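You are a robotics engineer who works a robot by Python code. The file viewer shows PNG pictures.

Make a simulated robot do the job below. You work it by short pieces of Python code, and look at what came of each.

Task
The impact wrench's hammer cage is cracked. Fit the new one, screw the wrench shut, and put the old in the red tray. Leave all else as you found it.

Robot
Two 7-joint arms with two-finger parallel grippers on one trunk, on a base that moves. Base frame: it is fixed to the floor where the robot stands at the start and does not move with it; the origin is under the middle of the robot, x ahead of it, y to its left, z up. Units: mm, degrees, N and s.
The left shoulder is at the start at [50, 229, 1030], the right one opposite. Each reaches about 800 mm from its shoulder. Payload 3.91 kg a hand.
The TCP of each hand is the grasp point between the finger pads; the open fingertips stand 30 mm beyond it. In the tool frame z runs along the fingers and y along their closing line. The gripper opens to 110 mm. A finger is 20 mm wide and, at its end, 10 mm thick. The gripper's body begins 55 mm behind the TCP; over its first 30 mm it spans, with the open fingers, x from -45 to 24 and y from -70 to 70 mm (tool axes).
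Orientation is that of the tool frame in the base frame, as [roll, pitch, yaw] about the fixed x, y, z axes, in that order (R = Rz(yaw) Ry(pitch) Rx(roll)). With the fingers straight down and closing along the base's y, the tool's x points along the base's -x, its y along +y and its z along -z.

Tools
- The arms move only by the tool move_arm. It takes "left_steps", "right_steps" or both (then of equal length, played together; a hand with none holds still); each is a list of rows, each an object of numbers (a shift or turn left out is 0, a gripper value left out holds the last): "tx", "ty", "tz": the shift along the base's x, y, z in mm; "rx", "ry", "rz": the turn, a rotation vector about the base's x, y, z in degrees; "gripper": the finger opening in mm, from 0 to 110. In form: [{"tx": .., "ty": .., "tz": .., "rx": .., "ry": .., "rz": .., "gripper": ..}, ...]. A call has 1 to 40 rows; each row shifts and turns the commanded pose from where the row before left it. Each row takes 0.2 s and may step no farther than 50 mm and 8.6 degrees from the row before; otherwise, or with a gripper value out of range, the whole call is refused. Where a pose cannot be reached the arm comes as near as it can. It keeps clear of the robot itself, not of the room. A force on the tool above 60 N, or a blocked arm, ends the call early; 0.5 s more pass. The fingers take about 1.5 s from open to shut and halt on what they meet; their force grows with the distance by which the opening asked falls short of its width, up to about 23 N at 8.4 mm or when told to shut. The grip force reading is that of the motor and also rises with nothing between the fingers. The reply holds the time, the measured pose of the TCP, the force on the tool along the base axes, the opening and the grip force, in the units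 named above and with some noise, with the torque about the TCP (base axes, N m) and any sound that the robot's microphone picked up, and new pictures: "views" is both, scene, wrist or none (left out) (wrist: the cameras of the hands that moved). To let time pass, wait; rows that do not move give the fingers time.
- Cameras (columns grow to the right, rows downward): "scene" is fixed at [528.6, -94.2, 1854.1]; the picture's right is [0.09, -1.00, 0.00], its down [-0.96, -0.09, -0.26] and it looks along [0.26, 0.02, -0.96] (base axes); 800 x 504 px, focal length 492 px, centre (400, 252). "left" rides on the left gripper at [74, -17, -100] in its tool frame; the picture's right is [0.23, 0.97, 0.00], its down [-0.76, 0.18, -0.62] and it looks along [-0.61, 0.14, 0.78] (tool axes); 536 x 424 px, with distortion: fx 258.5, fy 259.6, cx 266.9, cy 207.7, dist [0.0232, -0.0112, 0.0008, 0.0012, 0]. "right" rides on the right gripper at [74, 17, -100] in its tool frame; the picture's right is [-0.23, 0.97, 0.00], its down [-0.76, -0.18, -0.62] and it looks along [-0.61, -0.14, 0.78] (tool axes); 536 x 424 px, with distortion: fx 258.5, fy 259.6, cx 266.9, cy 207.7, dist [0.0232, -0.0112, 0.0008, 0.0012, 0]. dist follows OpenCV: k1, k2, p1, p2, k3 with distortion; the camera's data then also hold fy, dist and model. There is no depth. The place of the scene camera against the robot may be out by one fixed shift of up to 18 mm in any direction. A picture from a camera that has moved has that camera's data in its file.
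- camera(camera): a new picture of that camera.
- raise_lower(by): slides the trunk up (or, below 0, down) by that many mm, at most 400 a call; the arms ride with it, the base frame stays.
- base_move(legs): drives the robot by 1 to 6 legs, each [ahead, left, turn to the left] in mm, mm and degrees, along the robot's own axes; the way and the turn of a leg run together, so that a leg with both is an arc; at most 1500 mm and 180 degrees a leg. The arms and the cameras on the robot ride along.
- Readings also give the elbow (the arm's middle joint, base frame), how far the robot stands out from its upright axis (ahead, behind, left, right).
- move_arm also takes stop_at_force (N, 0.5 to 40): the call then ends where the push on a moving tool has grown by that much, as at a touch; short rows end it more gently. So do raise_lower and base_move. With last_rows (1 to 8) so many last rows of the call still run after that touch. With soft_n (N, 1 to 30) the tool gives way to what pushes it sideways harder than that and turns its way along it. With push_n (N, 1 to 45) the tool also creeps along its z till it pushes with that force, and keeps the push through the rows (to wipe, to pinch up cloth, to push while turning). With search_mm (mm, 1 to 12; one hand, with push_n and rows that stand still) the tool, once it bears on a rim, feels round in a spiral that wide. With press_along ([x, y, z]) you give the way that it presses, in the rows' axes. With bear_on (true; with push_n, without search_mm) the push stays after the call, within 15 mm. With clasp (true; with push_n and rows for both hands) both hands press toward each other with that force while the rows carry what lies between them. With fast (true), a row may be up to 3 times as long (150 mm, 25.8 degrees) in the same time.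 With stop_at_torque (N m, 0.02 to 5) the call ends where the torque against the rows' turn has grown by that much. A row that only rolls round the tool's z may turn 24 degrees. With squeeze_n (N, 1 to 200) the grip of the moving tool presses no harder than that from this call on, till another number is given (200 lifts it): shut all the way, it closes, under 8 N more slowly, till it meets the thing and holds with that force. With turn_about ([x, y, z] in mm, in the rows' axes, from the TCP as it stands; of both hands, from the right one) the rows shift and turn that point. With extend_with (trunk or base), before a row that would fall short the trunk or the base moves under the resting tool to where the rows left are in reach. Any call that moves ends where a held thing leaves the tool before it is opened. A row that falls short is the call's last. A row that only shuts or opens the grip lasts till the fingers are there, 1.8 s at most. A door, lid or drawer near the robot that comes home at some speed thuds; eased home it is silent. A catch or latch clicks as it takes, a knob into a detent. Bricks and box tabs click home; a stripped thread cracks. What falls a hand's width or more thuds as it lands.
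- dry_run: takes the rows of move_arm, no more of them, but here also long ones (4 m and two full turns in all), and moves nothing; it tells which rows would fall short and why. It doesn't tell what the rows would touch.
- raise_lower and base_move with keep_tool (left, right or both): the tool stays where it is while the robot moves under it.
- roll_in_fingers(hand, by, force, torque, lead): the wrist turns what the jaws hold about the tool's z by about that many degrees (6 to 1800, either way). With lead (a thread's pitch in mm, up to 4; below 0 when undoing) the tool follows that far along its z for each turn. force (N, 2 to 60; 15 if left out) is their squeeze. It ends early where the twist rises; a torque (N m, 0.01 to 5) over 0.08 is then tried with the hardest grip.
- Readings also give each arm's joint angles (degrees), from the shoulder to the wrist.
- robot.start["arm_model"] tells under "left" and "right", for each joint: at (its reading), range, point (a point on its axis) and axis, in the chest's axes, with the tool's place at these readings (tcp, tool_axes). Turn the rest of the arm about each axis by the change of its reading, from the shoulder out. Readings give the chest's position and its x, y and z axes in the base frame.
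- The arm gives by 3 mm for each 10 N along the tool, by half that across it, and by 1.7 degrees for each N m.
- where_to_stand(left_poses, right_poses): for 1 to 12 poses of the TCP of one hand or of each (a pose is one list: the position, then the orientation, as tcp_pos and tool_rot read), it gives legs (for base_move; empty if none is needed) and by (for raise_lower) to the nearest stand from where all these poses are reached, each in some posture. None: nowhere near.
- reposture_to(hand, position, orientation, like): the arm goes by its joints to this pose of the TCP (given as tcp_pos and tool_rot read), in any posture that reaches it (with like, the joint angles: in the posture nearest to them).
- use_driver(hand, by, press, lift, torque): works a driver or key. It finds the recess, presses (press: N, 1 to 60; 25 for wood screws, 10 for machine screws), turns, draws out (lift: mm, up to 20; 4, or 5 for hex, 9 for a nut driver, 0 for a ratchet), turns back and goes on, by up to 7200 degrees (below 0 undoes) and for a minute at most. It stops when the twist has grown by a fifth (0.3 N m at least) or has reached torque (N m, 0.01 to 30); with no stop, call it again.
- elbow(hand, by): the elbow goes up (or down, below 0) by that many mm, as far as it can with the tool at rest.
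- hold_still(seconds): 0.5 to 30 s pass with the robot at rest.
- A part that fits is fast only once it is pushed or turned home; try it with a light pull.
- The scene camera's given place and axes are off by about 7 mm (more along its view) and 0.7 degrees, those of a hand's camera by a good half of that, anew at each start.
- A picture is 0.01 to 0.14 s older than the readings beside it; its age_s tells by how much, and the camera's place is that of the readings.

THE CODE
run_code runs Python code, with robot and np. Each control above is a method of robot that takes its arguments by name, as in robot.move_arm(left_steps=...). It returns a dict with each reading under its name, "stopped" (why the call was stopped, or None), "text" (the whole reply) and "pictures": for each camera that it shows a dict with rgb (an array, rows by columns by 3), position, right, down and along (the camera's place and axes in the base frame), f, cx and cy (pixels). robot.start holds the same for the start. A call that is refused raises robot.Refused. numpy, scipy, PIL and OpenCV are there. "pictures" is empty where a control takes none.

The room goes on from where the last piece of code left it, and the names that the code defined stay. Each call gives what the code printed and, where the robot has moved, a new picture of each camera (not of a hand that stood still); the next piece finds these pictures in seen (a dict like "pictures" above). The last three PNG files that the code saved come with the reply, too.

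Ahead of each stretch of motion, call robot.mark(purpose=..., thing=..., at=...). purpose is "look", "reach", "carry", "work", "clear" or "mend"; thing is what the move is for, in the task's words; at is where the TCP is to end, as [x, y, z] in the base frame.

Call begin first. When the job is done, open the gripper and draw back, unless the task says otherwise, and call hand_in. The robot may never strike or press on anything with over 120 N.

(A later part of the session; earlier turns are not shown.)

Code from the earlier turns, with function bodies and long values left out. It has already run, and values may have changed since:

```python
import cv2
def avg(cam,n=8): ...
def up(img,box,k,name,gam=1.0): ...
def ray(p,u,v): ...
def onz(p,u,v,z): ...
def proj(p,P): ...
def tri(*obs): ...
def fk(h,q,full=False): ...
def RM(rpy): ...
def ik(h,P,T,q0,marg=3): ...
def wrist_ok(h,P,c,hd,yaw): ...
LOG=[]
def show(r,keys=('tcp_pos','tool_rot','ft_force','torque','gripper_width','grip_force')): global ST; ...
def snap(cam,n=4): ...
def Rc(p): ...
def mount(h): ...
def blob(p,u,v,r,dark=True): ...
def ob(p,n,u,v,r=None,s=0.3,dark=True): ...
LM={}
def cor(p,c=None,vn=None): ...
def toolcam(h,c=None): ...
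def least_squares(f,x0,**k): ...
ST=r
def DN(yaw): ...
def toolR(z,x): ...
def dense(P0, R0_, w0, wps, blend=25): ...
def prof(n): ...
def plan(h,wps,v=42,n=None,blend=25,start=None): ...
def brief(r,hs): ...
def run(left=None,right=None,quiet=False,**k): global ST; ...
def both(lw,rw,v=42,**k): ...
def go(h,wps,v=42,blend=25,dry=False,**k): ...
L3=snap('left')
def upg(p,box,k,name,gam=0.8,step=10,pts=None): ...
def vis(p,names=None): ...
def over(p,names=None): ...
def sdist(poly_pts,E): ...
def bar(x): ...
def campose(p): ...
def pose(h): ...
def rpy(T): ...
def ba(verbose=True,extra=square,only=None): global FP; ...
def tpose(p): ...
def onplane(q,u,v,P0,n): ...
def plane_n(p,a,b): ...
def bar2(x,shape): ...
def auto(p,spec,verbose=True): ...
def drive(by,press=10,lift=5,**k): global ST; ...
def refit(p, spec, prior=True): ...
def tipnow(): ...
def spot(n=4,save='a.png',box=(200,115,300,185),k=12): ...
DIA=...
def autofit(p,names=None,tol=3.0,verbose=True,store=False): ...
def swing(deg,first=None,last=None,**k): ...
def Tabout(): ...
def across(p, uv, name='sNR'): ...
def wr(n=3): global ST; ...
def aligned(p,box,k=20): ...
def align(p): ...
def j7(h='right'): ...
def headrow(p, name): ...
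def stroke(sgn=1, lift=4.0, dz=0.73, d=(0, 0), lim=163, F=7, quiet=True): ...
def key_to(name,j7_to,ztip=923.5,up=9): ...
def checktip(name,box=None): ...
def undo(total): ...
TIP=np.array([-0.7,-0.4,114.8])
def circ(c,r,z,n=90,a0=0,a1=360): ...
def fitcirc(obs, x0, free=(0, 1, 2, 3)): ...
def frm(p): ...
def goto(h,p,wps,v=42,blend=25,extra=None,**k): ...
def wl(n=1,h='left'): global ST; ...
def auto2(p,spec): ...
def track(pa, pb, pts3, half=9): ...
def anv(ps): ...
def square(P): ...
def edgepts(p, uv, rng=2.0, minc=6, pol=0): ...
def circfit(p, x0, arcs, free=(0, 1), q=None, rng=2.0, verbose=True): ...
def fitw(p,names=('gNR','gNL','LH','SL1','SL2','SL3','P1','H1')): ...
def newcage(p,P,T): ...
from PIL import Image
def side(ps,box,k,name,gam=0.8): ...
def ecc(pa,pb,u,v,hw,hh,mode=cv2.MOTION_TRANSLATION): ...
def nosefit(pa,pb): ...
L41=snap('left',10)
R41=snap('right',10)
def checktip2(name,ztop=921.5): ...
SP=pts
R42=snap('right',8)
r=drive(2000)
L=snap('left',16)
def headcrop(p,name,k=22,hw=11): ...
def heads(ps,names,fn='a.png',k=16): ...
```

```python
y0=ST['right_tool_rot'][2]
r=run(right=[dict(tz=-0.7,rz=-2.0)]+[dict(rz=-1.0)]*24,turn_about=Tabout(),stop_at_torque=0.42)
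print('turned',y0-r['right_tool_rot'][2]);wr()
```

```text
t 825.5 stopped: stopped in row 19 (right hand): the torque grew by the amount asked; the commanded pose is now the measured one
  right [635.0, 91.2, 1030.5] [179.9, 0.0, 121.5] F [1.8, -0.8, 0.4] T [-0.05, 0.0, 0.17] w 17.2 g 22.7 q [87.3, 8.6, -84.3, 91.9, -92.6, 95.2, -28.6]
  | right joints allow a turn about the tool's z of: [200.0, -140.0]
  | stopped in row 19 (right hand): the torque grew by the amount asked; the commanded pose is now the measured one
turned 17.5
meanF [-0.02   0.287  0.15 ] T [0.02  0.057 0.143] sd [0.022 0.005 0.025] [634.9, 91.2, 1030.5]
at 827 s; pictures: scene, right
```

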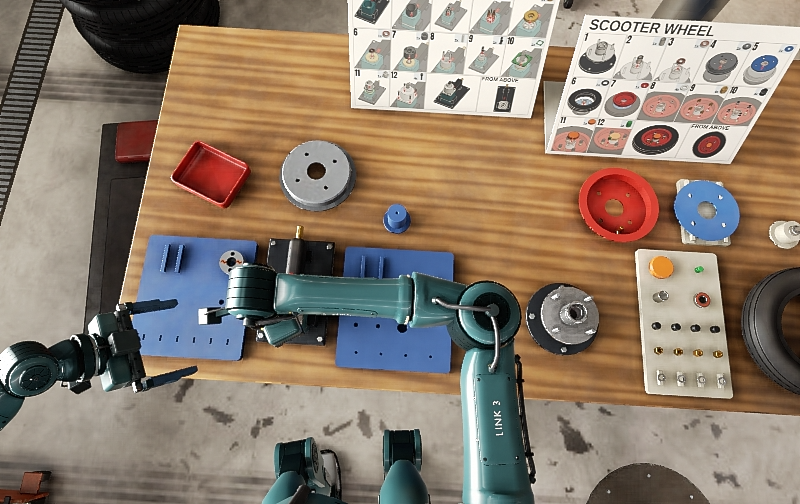

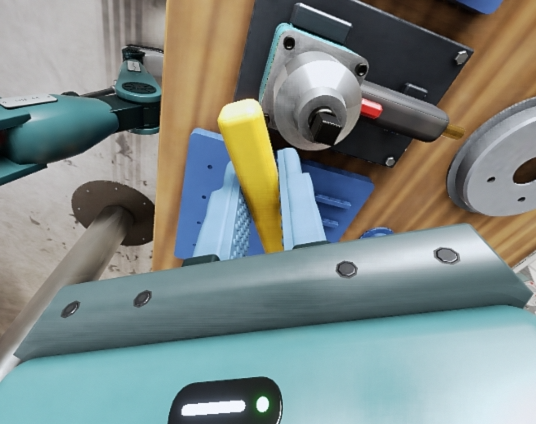

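```python
def key_to2(name,j7_to,ztip=925.5,way=None,relax=1.5):
    P,T=pose('right');tip=P+T@TIP;c=np.mean([LM[n][:2] for n in('sNL','sNR','sFL','sFR')],0)
    a0=np.arctan2(*(tip[:2]-c)[::-1]);a1=np.arctan2(*(LM[name][:2]-c)[::-1]);da=(a1-a0+np.pi)%(2*np.pi)-np.pi
    if way and np.sign(da)!=way: da+=way*2*np.pi
    r0=np.linalg.norm(tip[:2]-c);r1=np.linalg.norm(LM[name][:2]-c)
    off=dict(sNR=92.7,sNL=91,sFL=79,sFR=79.5)
    yaw_now=(np.interp(P[0],[634,690],[92,79])-j7());yaw_by=(off[name]-j7_to)-yaw_now-relax
    n=max(int(abs(da)*3.2)+1,int(np.ceil(abs(yaw_by)/23.5)))
    lean=np.degrees(np.cross(T[:,2],[0,0,-1]));up=ztip+1.5-tip[2]
    rows=[dict(rz=float(relax),tz=float(up)*.15),dict(tz=float(up)*.5),dict(tz=float(up)*.35,rx=float(lean[0]),ry=float(lean[1]))];prev=tip[:2]
    S=prof(n)
    for i,s in enumerate(S[1:]):
        r=r0+(r1-r0)*s+7*np.sin(np.pi*s);p=c+r*np.array([np.cos(a0+da*s),np.sin(a0+da*s)])
        rows.append(dict(tx=float(p[0]-prev[0]),ty=float(p[1]-prev[1]),rz=float(yaw_by/n),tz=-1.5 if i==n-1 else 0.));prev=p
    return run(right=rows,turn_about=(T@TIP).tolist(),fast=True)
robot.mark(purpose='reach',thing='far left screw of the wrench, with the hex key',at=[690.2,148.3,1040.3])
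r=key_to2('sFL',-150,way=1)
tip,R,L=checktip2('sFL')
heads([L3,L41,L],['sNR','sNL','sFL'],'b.png')
```

```text
t 830.3 stopped: None
  right [688.3, 148.4, 1039.5] [-179.8, 0.0, -129.9] F [0.0, 0.3, -0.8] T [0.01, -0.01, -0.01] w 17.1 g 22.7 q [90.3, -3.8, -85.4, 66.4, -91.7, 94.4, -150.1]
  | right joints allow a turn about the tool's z of: [320.0, -20.0]
autofit 106 ['LH', 'SL1', 'SL2', 'SL3', 'SL4', 'SL5', 'SL6'] [ 0.05  0.17  0.23  0.06 -0.02 -0.02] max res 0.18
tip [690.22 148.77 924.21] [-179.89    0.05 -130.03] screw [690.23 148.27 915.37]
track 107 9 res [0.09 0.06 0.05 0.06 0.24 0.48 0.21 0.05 0.09] pose [ 579.66  282.74 1011.31] [179.25  45.06 116.49]
at 830 s; pictures: scene, right, a.png, b.png
```

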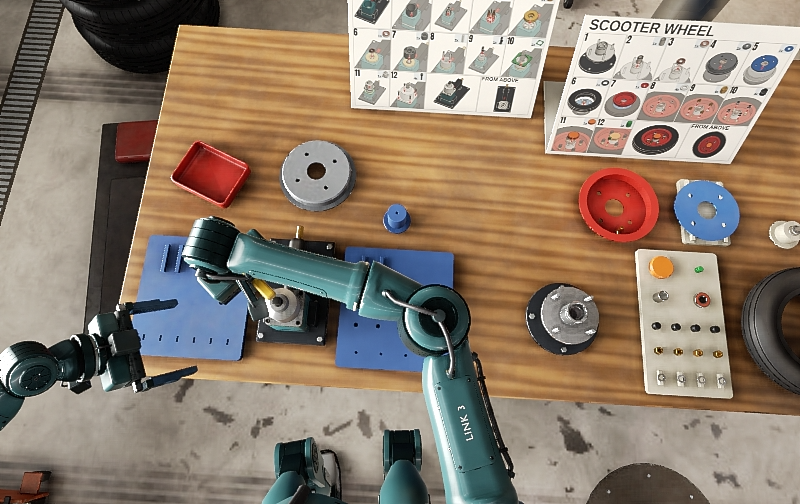

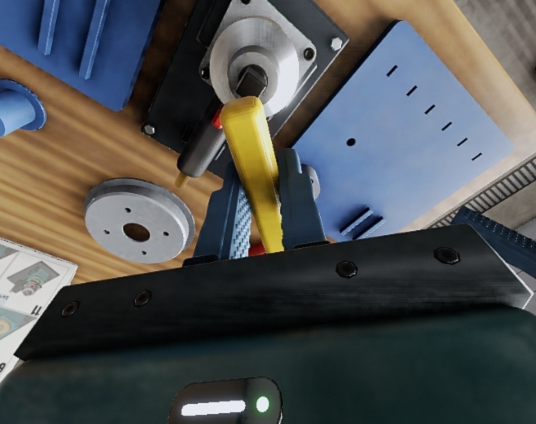

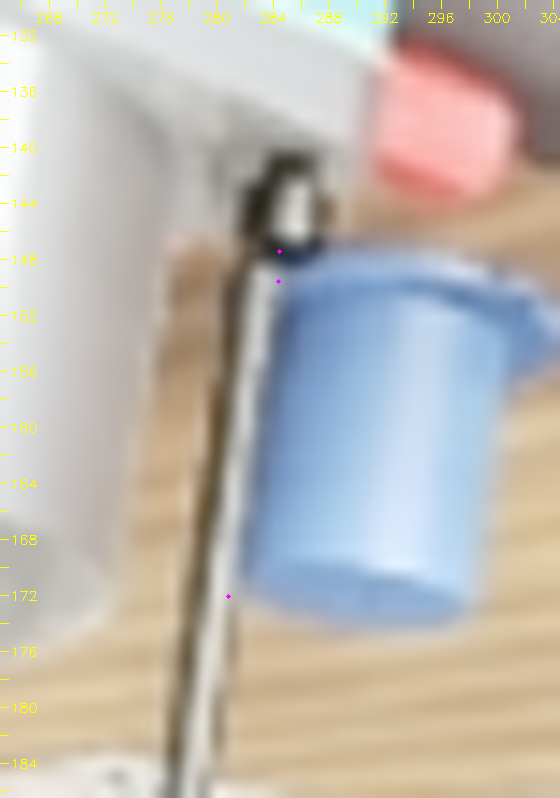

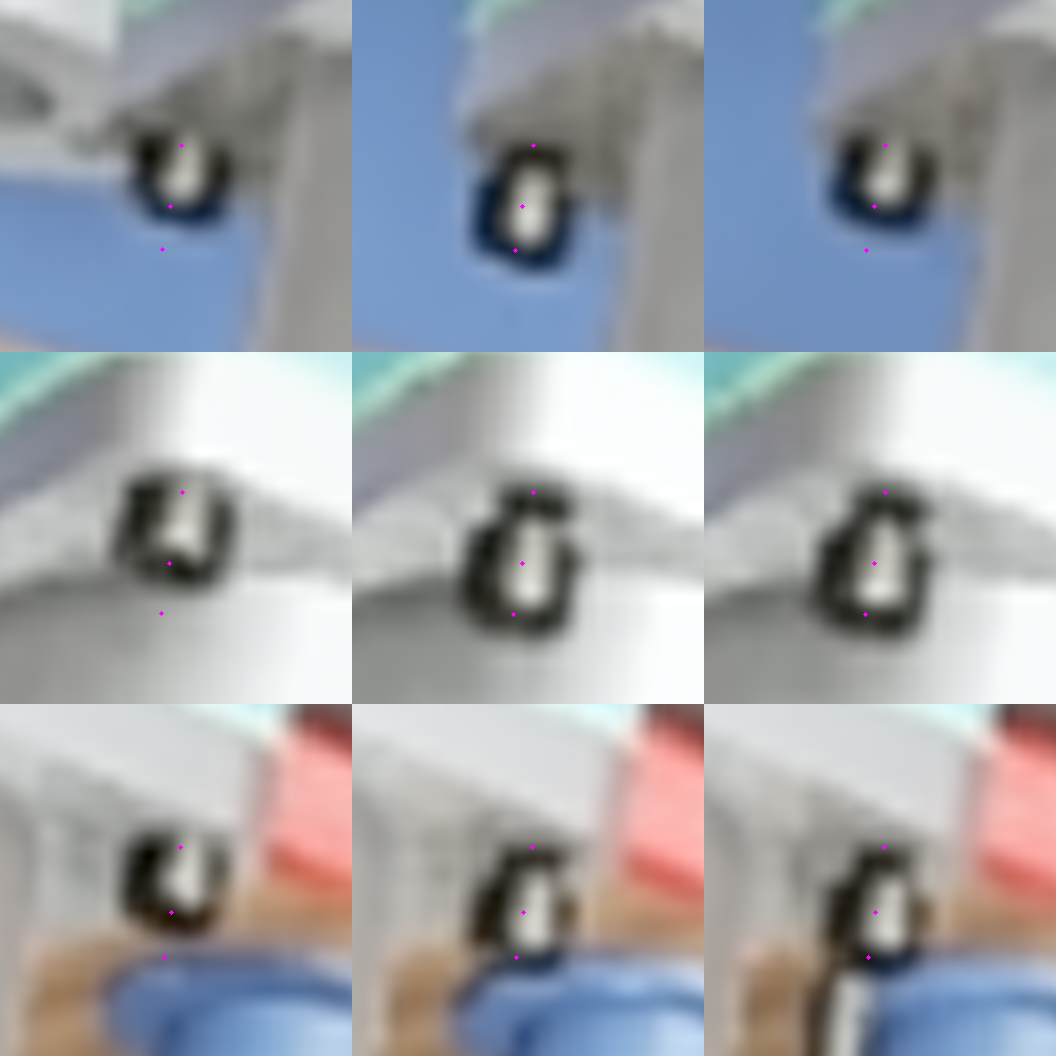

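```python
def hmask(p):
    a=p['rgb'].astype(np.float32);return np.clip(((a[...,0]+a[...,1])/2-a[...,2])/(a[...,0]+20)*2-0.6,0,1)
print([(i,LOG[i]['rot'][2]) for i in range(len(LOG)-12,len(LOG)) if LOG[i]['cam']=='right'])
ims=[]
for p in (R41,LOG[100],R):
    a=cv2.resize(np.clip(p['rgb'],0,255)[85:265,205:305].astype(np.uint8),None,fx=5,fy=5,interpolation=cv2.INTER_CUBIC)
    for y in range(0,900,50): a[y,::4]=(255,0,255)
    for x in range(0,500,50): a[::4,x]=(255,0,255)
    ims.append(a)
Image.fromarray(np.hstack(ims)).save('a.png')
L=snap('left',24);track(L41,L,SP);q=cor(L)
upg(L,(255,135,305,245),9,'b.png',gam=0.8,step=5,pts=proj(q,[tip+[0,0,z] for z in (0,20,40,60,80,100)]))
print(q['position'])
```

```text
[(99, np.float64(-118.0)), (100, np.float64(-118.1)), (103, np.float64(-44.0)), (106, np.float64(-129.9))]
track 108 9 res [0.09 0.05 0.06 0.04 0.21 0.47 0.22 0.02 0.09] pose [ 579.66  282.76 1011.31] [179.25  45.07 116.49]
[ 511.4  383.3 1030. ]
at 830 s; pictures: a.png, b.png
```

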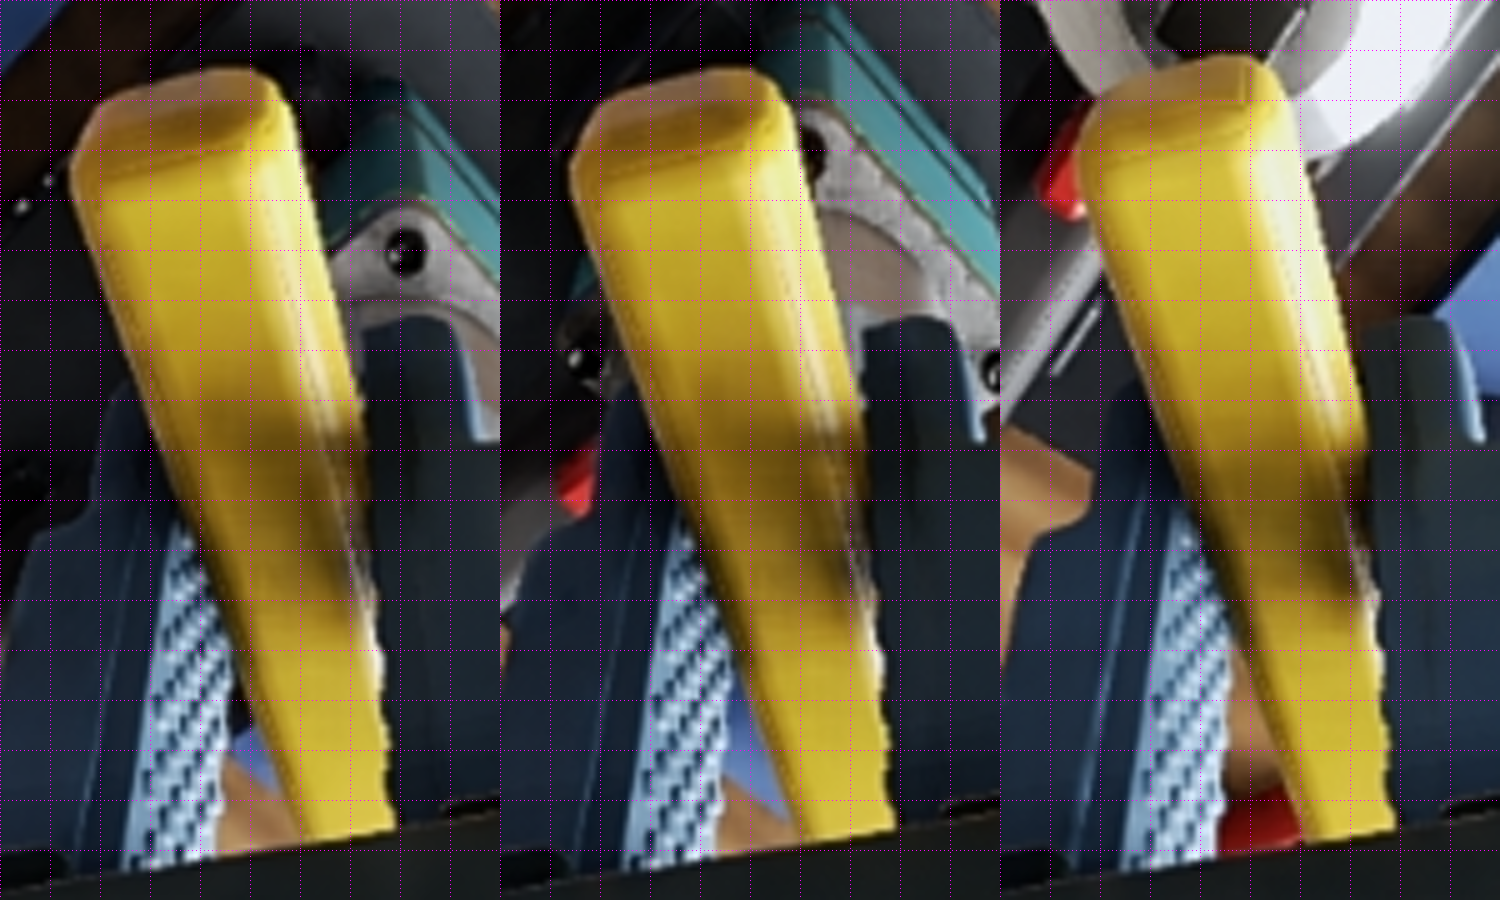

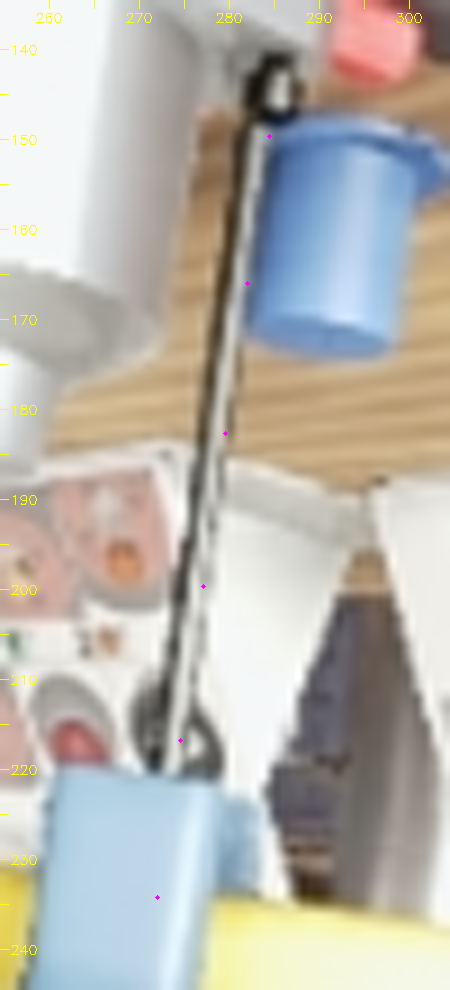

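```python
TIP=np.array([1.0,-0.4,114.8])
r=run(right=[dict(tx=1.15,ty=0.9,tz=2.2)])
tip,R,L=checktip2('sFL')
import shutil;shutil.copy('a.png','b.png')
if np.linalg.norm(tip[:2]-LM['sFL'][:2])<1.2:
    robot.mark(purpose='work',thing='far left screw of the wrench',at=[690.2,148.3,1030.5])
    r=drive(2000)
    L=snap('left',8);track(L41,L,SP);heads([L3,L41,L],['sFL'])
```

```text
t 830.8 stopped: None
  right [690.6, 150.4, 1041.0] [-179.8, 0.1, -130.1] F [0.0, 0.6, -1.2] T [0.01, -0.01, -0.03] w 17.1 g 23.4 q [90.5, -4.0, -85.2, 65.8, -91.6, 94.5, -150.3]
  | right joints allow a turn about the tool's z of: [320.0, -20.0]
autofit 109 ['LH', 'SL1', 'SL2', 'SL3', 'SL4', 'SL5', 'SL6'] [ 0.09 -0.06  0.15  0.02 -0.02  0.03] max res 0.12
tip [690.23 148.66 926.26] [-179.95    0.02 -130.16] screw [690.23 148.27 915.37]
track 110 9 res [0.1  0.02 0.05 0.53 0.33 0.42 0.18 0.02 0.09] pose [ 579.83  282.74 1011.3 ] [179.27  45.05 116.46]
t 884.6 stopped: None
  right [690.5, 147.7, 1039.8] [-179.9, 0.6, -48.5] F [-0.6, -0.8, 0.5] T [0.0, 0.0, -0.01] w 17.1 g 23.5 q [91.5, -3.3, -87.1, 66.5, -89.3, 92.7, 128.2]
  | turned: 463.0
track 111 9 res [0.07 0.05 0.07 0.43 0.23 0.49 0.28 0.09 0.02] pose [ 579.8   282.78 1011.65] [179.23  45.05 116.42]
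at 885 s; pictures: scene, right, b.png, a.png
```

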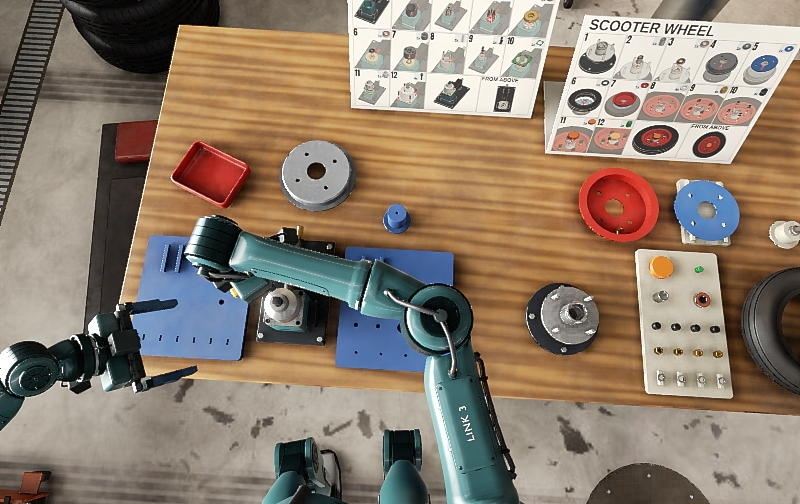

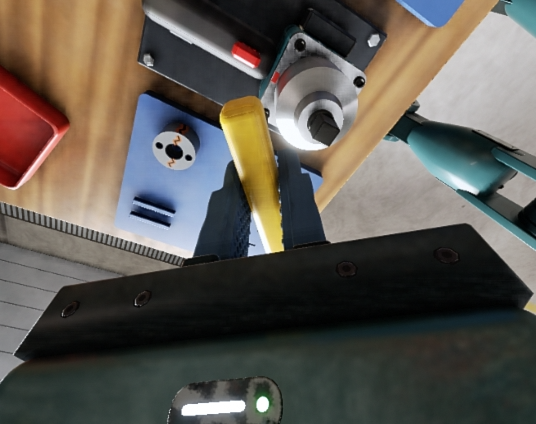

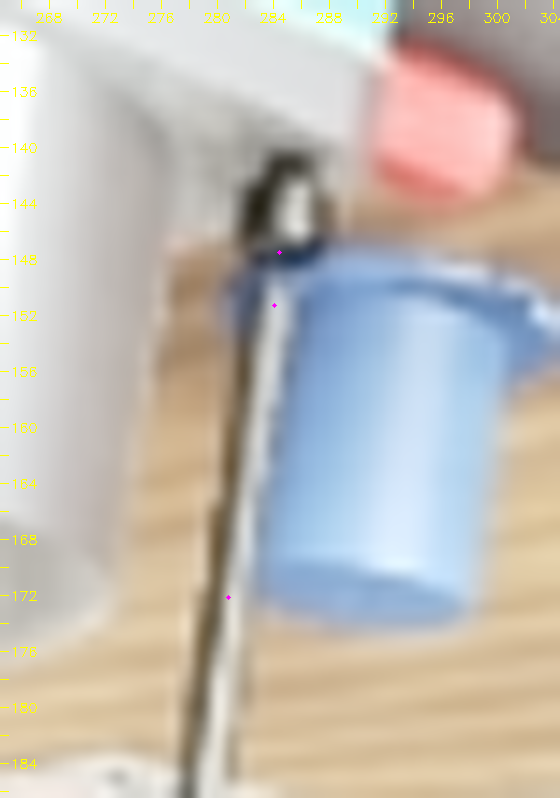

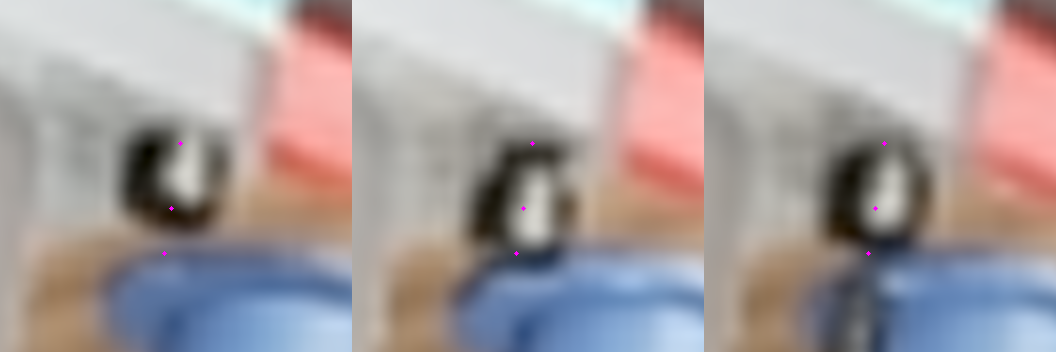

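```python
r=drive(2000,torque=0.45)
L=snap('left',8);track(L41,L,SP);heads([L3,L41,L],['sFL'])
```

```text
t 943.3 stopped: None
  right [690.0, 149.2, 1038.5] [179.9, 0.2, -63.3] F [-0.7, -0.6, -1.0] T [-0.03, 0.02, -0.01] w 17.1 g 22.7 q [93.3, -3.6, -90.2, 66.0, -86.6, 90.9, 142.8]
  | turned: 603.0
track 112 9 res [0.08 0.06 0.05 0.21 0.24 0.64 0.26 0.14 0.05] pose [ 579.85  282.61 1011.75] [179.24  45.03 116.42]
at 943 s; pictures: scene, right, a.png
```

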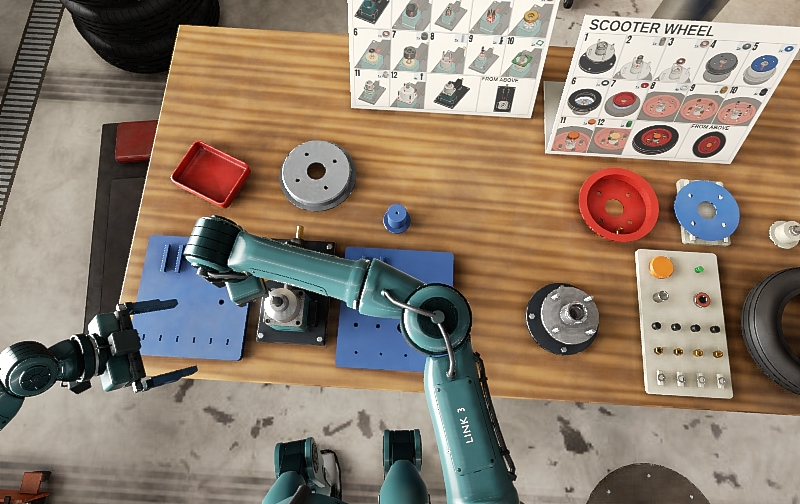

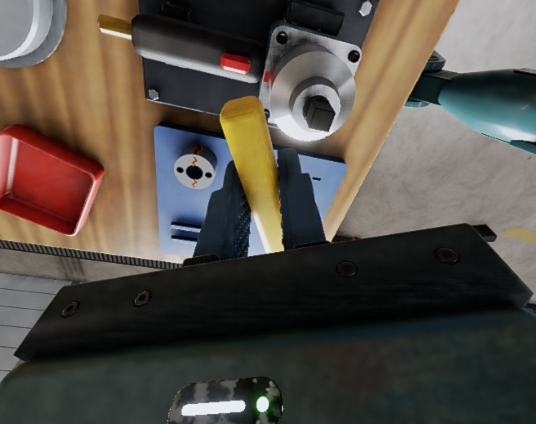

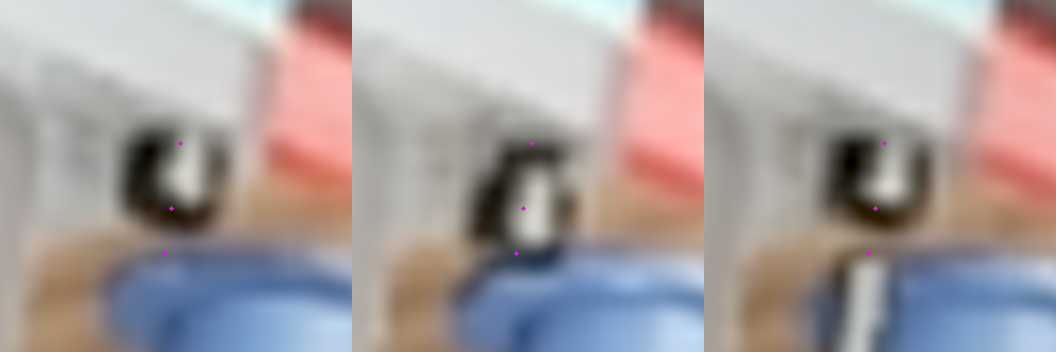

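```python
r=drive(900,torque=0.45)
L=snap('left',8);track(L41,L,SP);heads([L3,L41,L],['sFL'])
```

```text
t 950.9 stopped: the grip bears no more twist
  right [690.7, 147.6, 1031.8] [-179.8, 0.6, 33.6] F [-0.2, -0.1, 0.2] T [0.0, 0.05, 0.0] w 17.1 g 22.7 q [92.1, -3.8, -89.6, 65.5, -87.6, 91.3, 45.7]
  | turned: 85.0
  | stopped: the grip bears no more twist
track 113 9 res [0.13 0.06 0.07 0.06 0.18 0.47 0.22 0.07 0.07] pose [ 579.74  282.51 1011.3 ] [179.24  45.03 116.48]
at 951 s; pictures: scene, right, a.png
```

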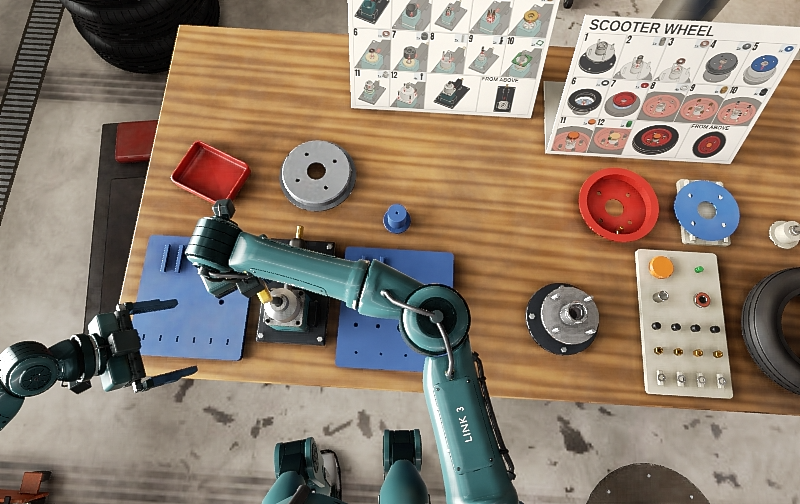

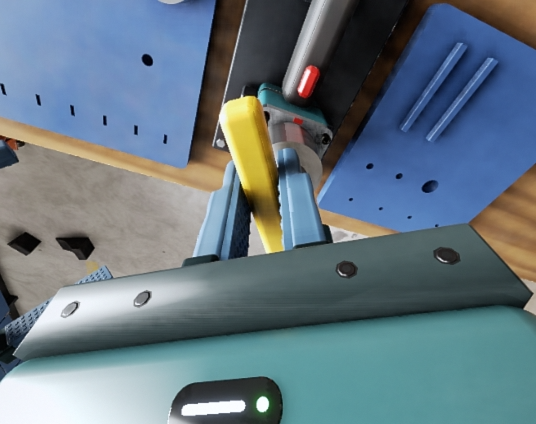

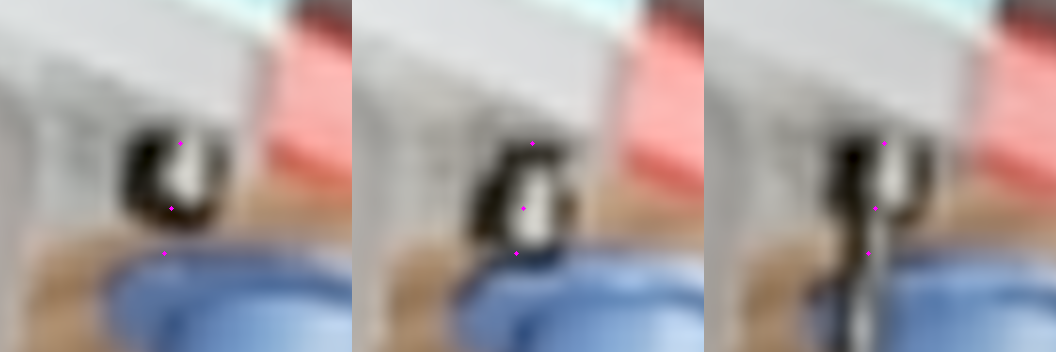

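```python
robot.mark(purpose='reach',thing='near left screw of the wrench, with the hex key',at=[634.1,147.2,1042])
r=key_to2('sNL',-150,ztip=927.0,relax=0)
tip,R,L=checktip2('sNL')
heads([L3,L41,L],['sNR','sNL','sFL'],'b.png')
def handle(ps,fn='c.png'):
    ims=[]
    for p in ps:
        a=cv2.resize(np.clip(p['rgb'],0,255)[85:265,205:305].astype(np.uint8),None,fx=5,fy=5,interpolation=cv2.INTER_CUBIC)
        for y in range(0,900,50): a[y,::4]=(255,0,255)
        for x in range(0,500,50): a[::4,x]=(255,0,255)
        ims.append(a)
    Image.fromarray(np.hstack(ims)).save(fn)
handle([R41,LOG[109],R])
```

```text
t 953.9 stopped: None
  right [634.9, 149.2, 1041.5] [179.9, -0.5, -118.9] F [-0.4, 0.2, 0.3] T [-0.04, 0.02, 0.01] w 17.1 g 23.3 q [92.1, -2.3, -87.4, 78.4, -88.2, 93.2, -150.3]
  | right joints allow a turn about the tool's z of: [320.0, -20.0]
autofit 114 ['SL1', 'SL2', 'SL3', 'SL4', 'SL5', 'SL6'] [ 0.08 -0.06 -0.04 -0.02 -0.02 -0.02] max res 0.09
tip [633.88 147.05 926.95] [ 179.94   -0.45 -119.13] screw [634.11 147.23 915.37]
track 115 9 res [0.15 0.15 0.07 0.07 0.27 0.46 0.23 0.16 0.07] pose [ 579.79  282.61 1011.41] [179.22  45.05 116.43]
at 954 s; pictures: scene, right, a.png, b.png, c.png
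```

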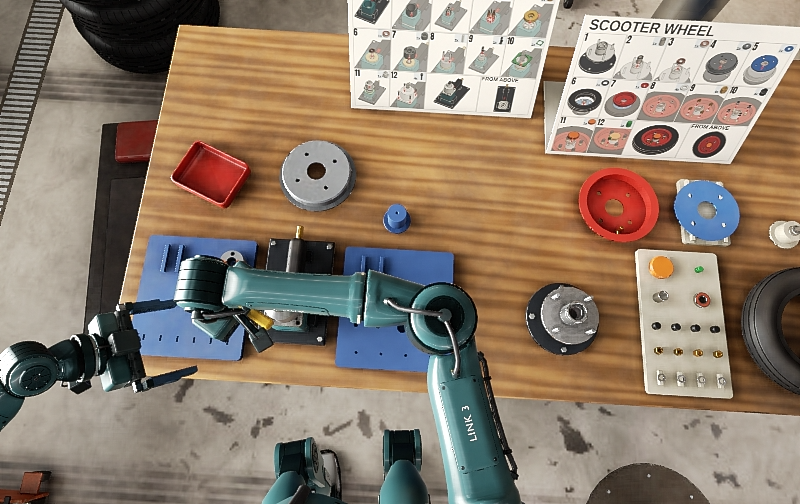

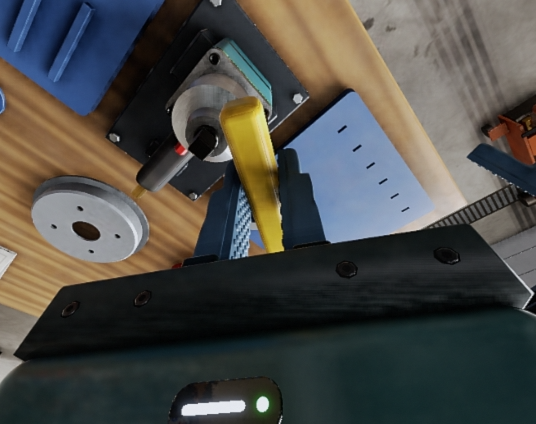

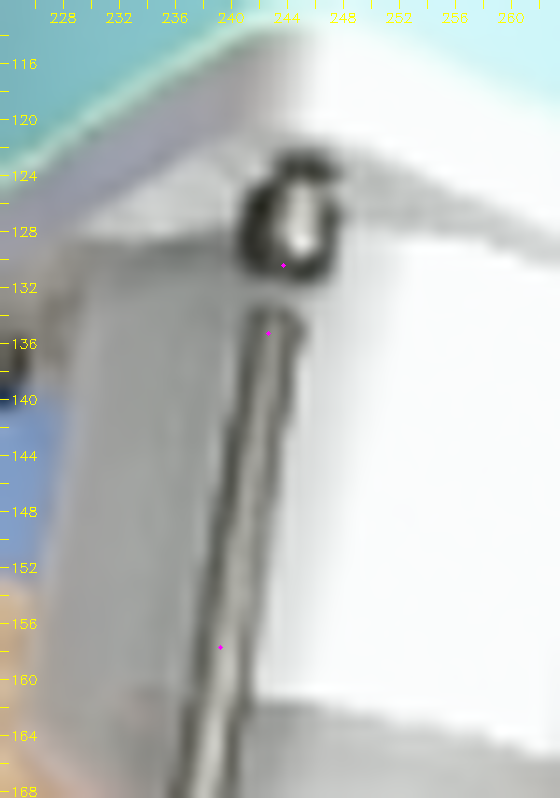

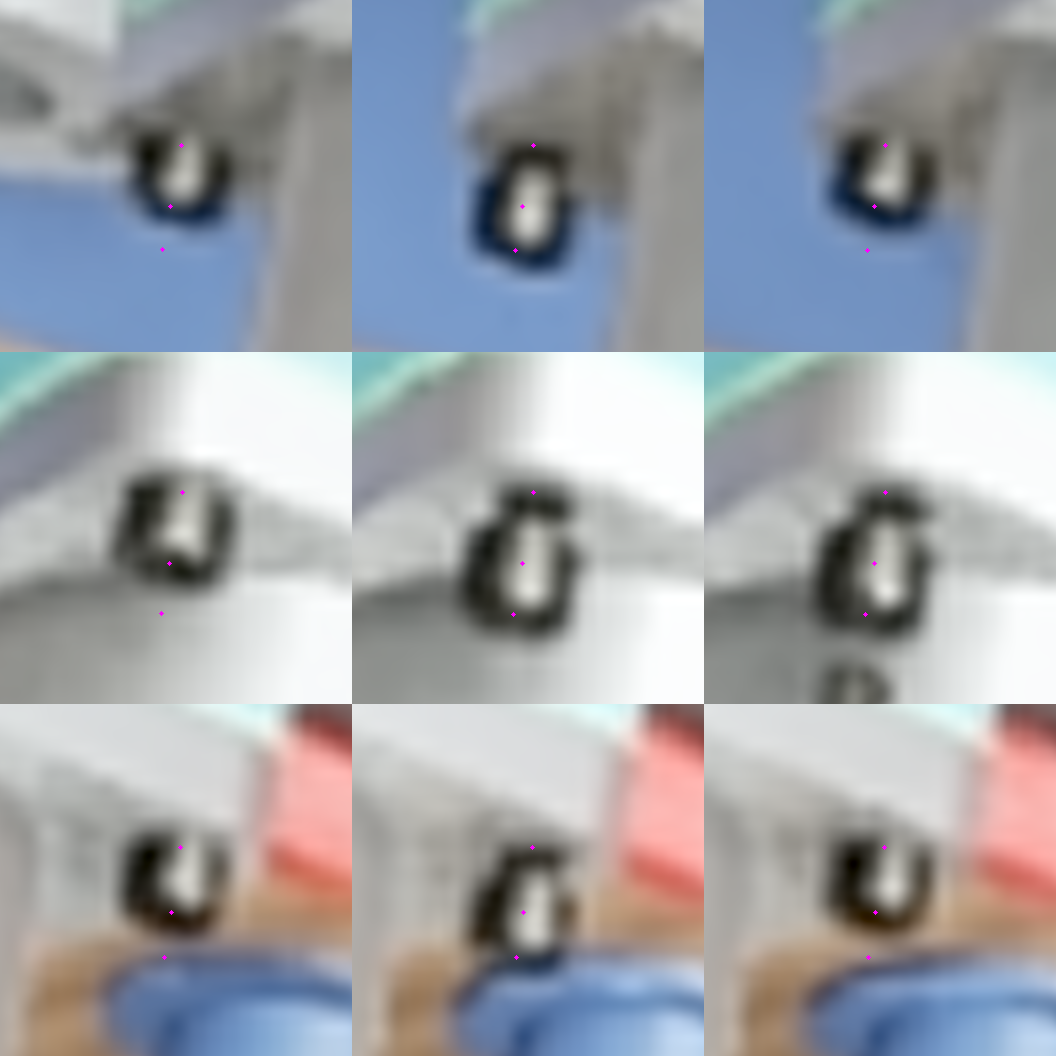

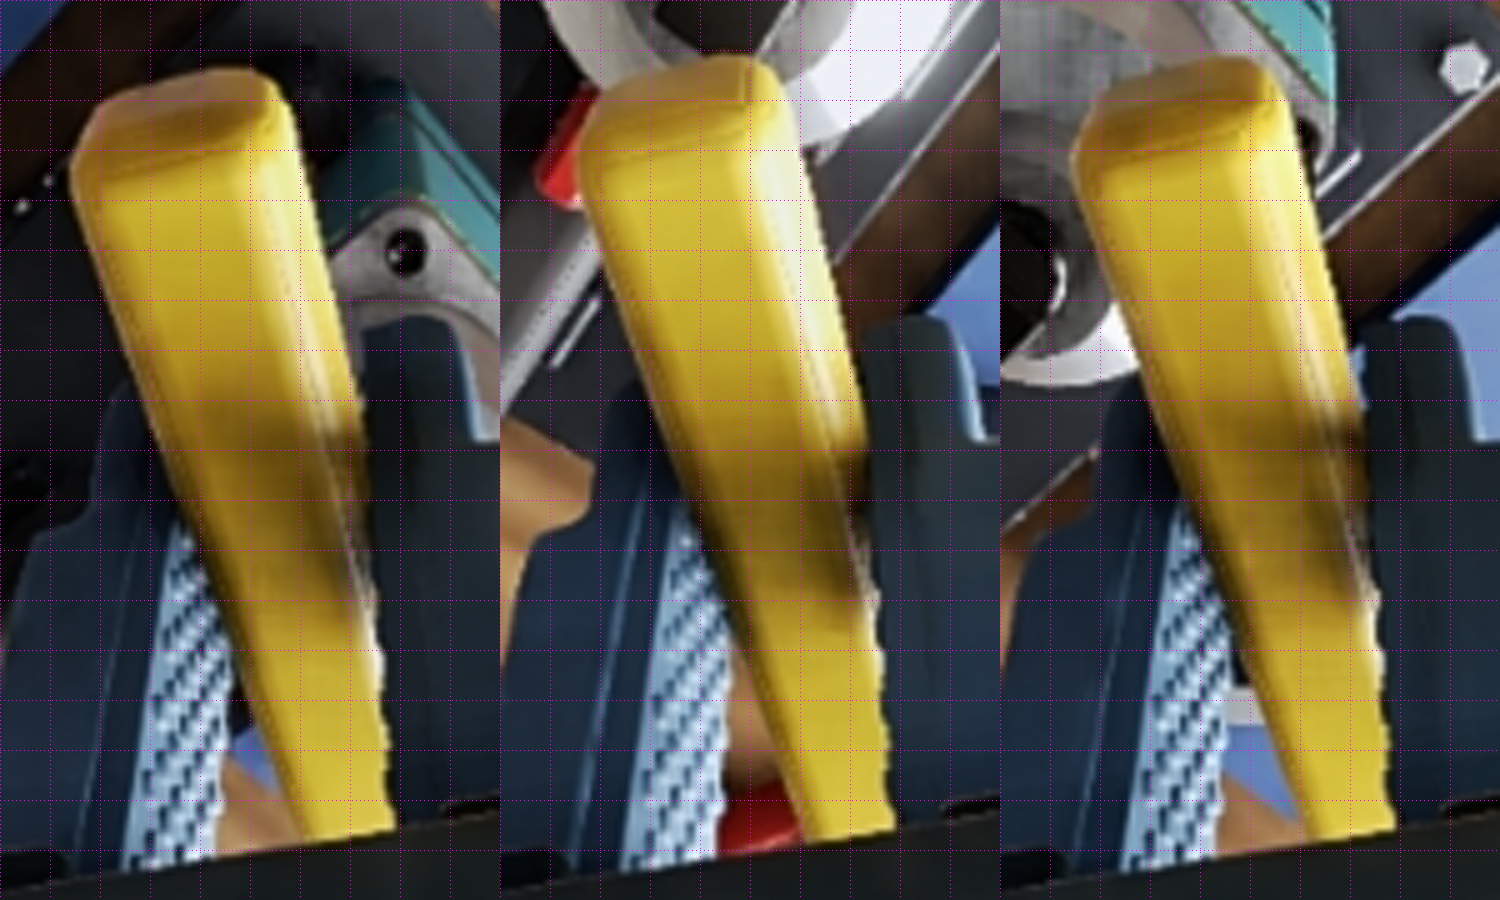

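```python
TIP=np.array([0.8,-0.4,116.0])
robot.mark(purpose='work',thing='near left screw of the wrench',at=[634.1,147.2,1031.7])
def straighten():
    P,T=pose('right');lean=np.degrees(np.cross(T[:,2],[0,0,-1]))
    if np.linalg.norm(lean)>1: run(right=[dict(rx=float(lean[0]),ry=float(lean[1]))],turn_about=Tabout())
r=drive(2000)
L=snap('left',8);track(L41,L,SP);heads([L3,L41,L],['sNL'])
```

```text
t 1019.2 stopped: None
  right [634.4, 146.3, 1040.8] [179.7, -0.1, -51.1] F [-0.3, -0.5, -0.4] T [-0.01, 0.01, 0.02] w 17.1 g 23.0 q [94.0, -1.9, -89.9, 79.0, -85.9, 91.0, 141.9]
  | turned: 461.0
track 116 9 res [0.16 0.11 0.04 0.07 0.25 0.41 0.28 0.13 0.05] pose [ 579.7   282.79 1011.58] [179.24  45.07 116.46]
at 1019 s; pictures: scene, right, a.png
```

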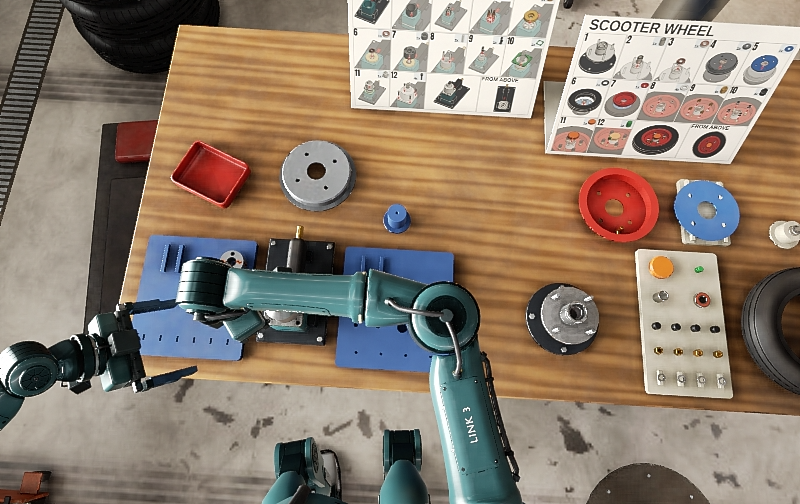

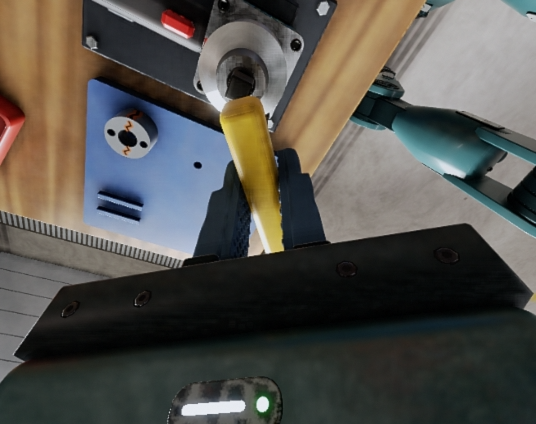

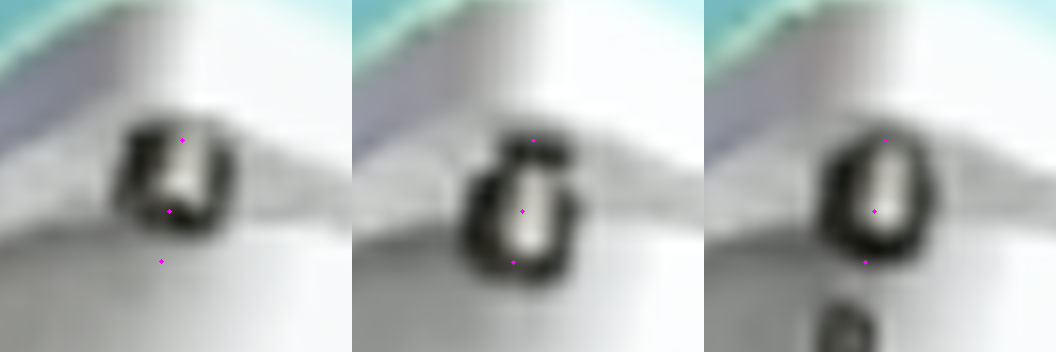

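```python
r=drive(2000)
L=snap('left',8);track(L41,L,SP);heads([L3,L41,L],['sNL'])
```

```text
t 1062.8 stopped: the twist has grown
  right [633.0, 146.6, 1032.0] [179.8, -0.1, 172.3] F [-0.2, -0.5, 0.2] T [-0.01, -0.03, 0.01] w 17.1 g 22.9 q [91.1, -1.7, -88.1, 79.6, -89.2, 91.8, -81.3]
  | turned: 758.0
  | stopped: the twist has grown
track 117 9 res [0.1  0.01 0.03 0.09 0.23 0.32 0.12 0.12 0.08] pose [ 579.73  282.7  1011.35] [179.25  45.06 116.45]
at 1063 s; pictures: scene, right, a.png
```

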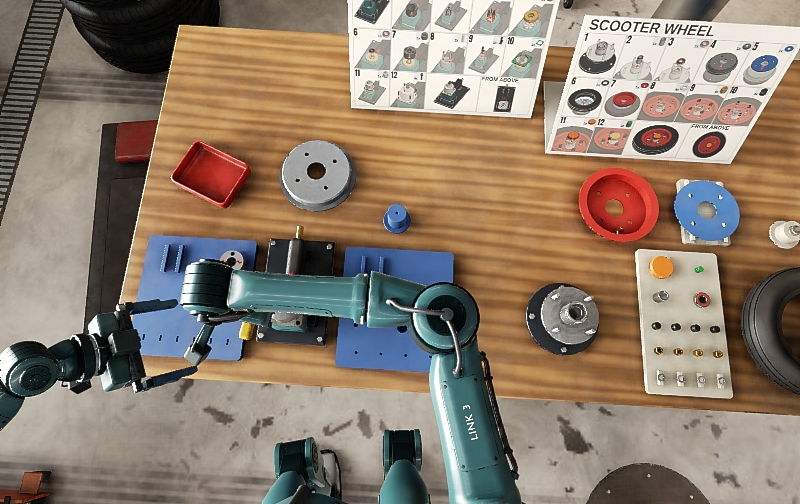

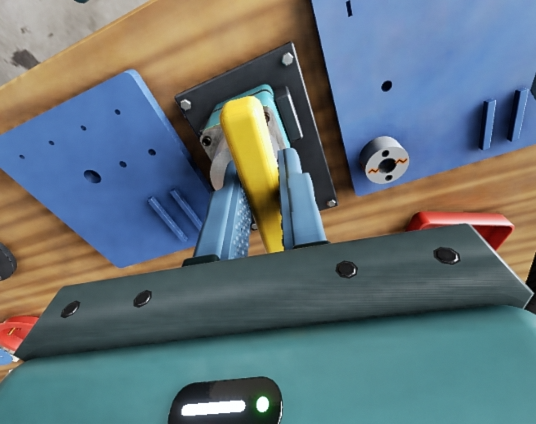

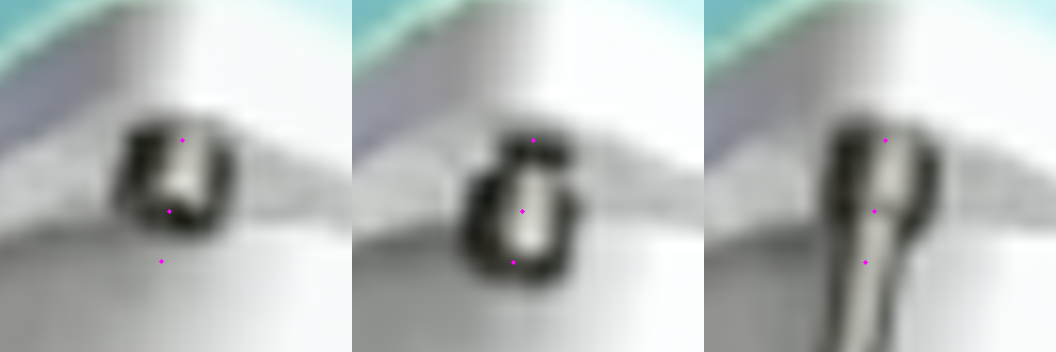

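```python
def snug():
    y0=ST['right_tool_rot'][2]
    r=run(right=[dict(tz=-0.7,rz=-2.0)]+[dict(rz=-2.0)]*3+[dict(rz=-1.0)]*24,turn_about=Tabout(),stop_at_torque=0.42)
    print('turned',(y0-r['right_tool_rot'][2])%360);return r
r=snug()
if r['stopped'] and 'torque' in r['stopped']:
    robot.mark(purpose='reach',thing='far right screw of the wrench, with the hex key',at=[691.2,92.2,1042])
    r=key_to2('sFR',-150,ztip=926.5,way=1)
    tip,R,L=checktip2('sFR')
    upg(L,(235,135,285,245),9,'a.png',gam=0.8,step=5,pts=proj(cor(L),[tip+[0,0,z] for z in (0,20,40,60,70,80,100)]))
    heads([L3,L41,L],['sNR','sNL','sFL'],'b.png');handle([LOG[109],LOG[114],R])
```

```text
t 1066.5 stopped: stopped in row 13 (right hand): the torque grew by the amount asked; the commanded pose is now the measured one
  right [632.9, 146.5, 1031.9] [179.8, -0.1, 158.6] F [-0.4, 0.5, 0.8] T [-0.04, -0.04, 0.13] w 17.2 g 23.1 q [91.2, -1.6, -88.2, 79.6, -89.1, 91.7, -67.4]
  | right joints allow a turn about the tool's z of: [240.0, -100.0]
  | stopped in row 13 (right hand): the torque grew by the amount asked; the commanded pose is now the measured one
turned 13.700000000000017
t 1069.6 stopped: None
  right [693.0, 93.9, 1043.0] [179.9, -0.1, -131.6] F [0.1, 0.3, -1.4] T [0.01, -0.04, 0.0] w 17.1 g 23.4 q [91.5, 7.0, -86.8, 78.5, -89.1, 93.5, -146.9]
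  | right joints allow a turn about the tool's z of: [320.0, -20.0]
autofit 118 ['LH', 'KH', 'SL1', 'SL2', 'SL3', 'SL4', 'SL5', 'SL6'] [ 0.01  0.1   0.15  0.02 -0.01  0.  ] max res 0.13
tip [692.49  93.22 926.36] [ 179.88    0.13 -131.74] screw [691.25  92.15 915.37]
track 119 9 res [0.16 0.16 0.04 0.06 0.29 0.5  0.17 0.13 0.08] pose [ 579.73  282.53 1011.36] [179.2   45.05 116.43]
at 1070 s; pictures: scene, right, a.png, b.png, c.png
```

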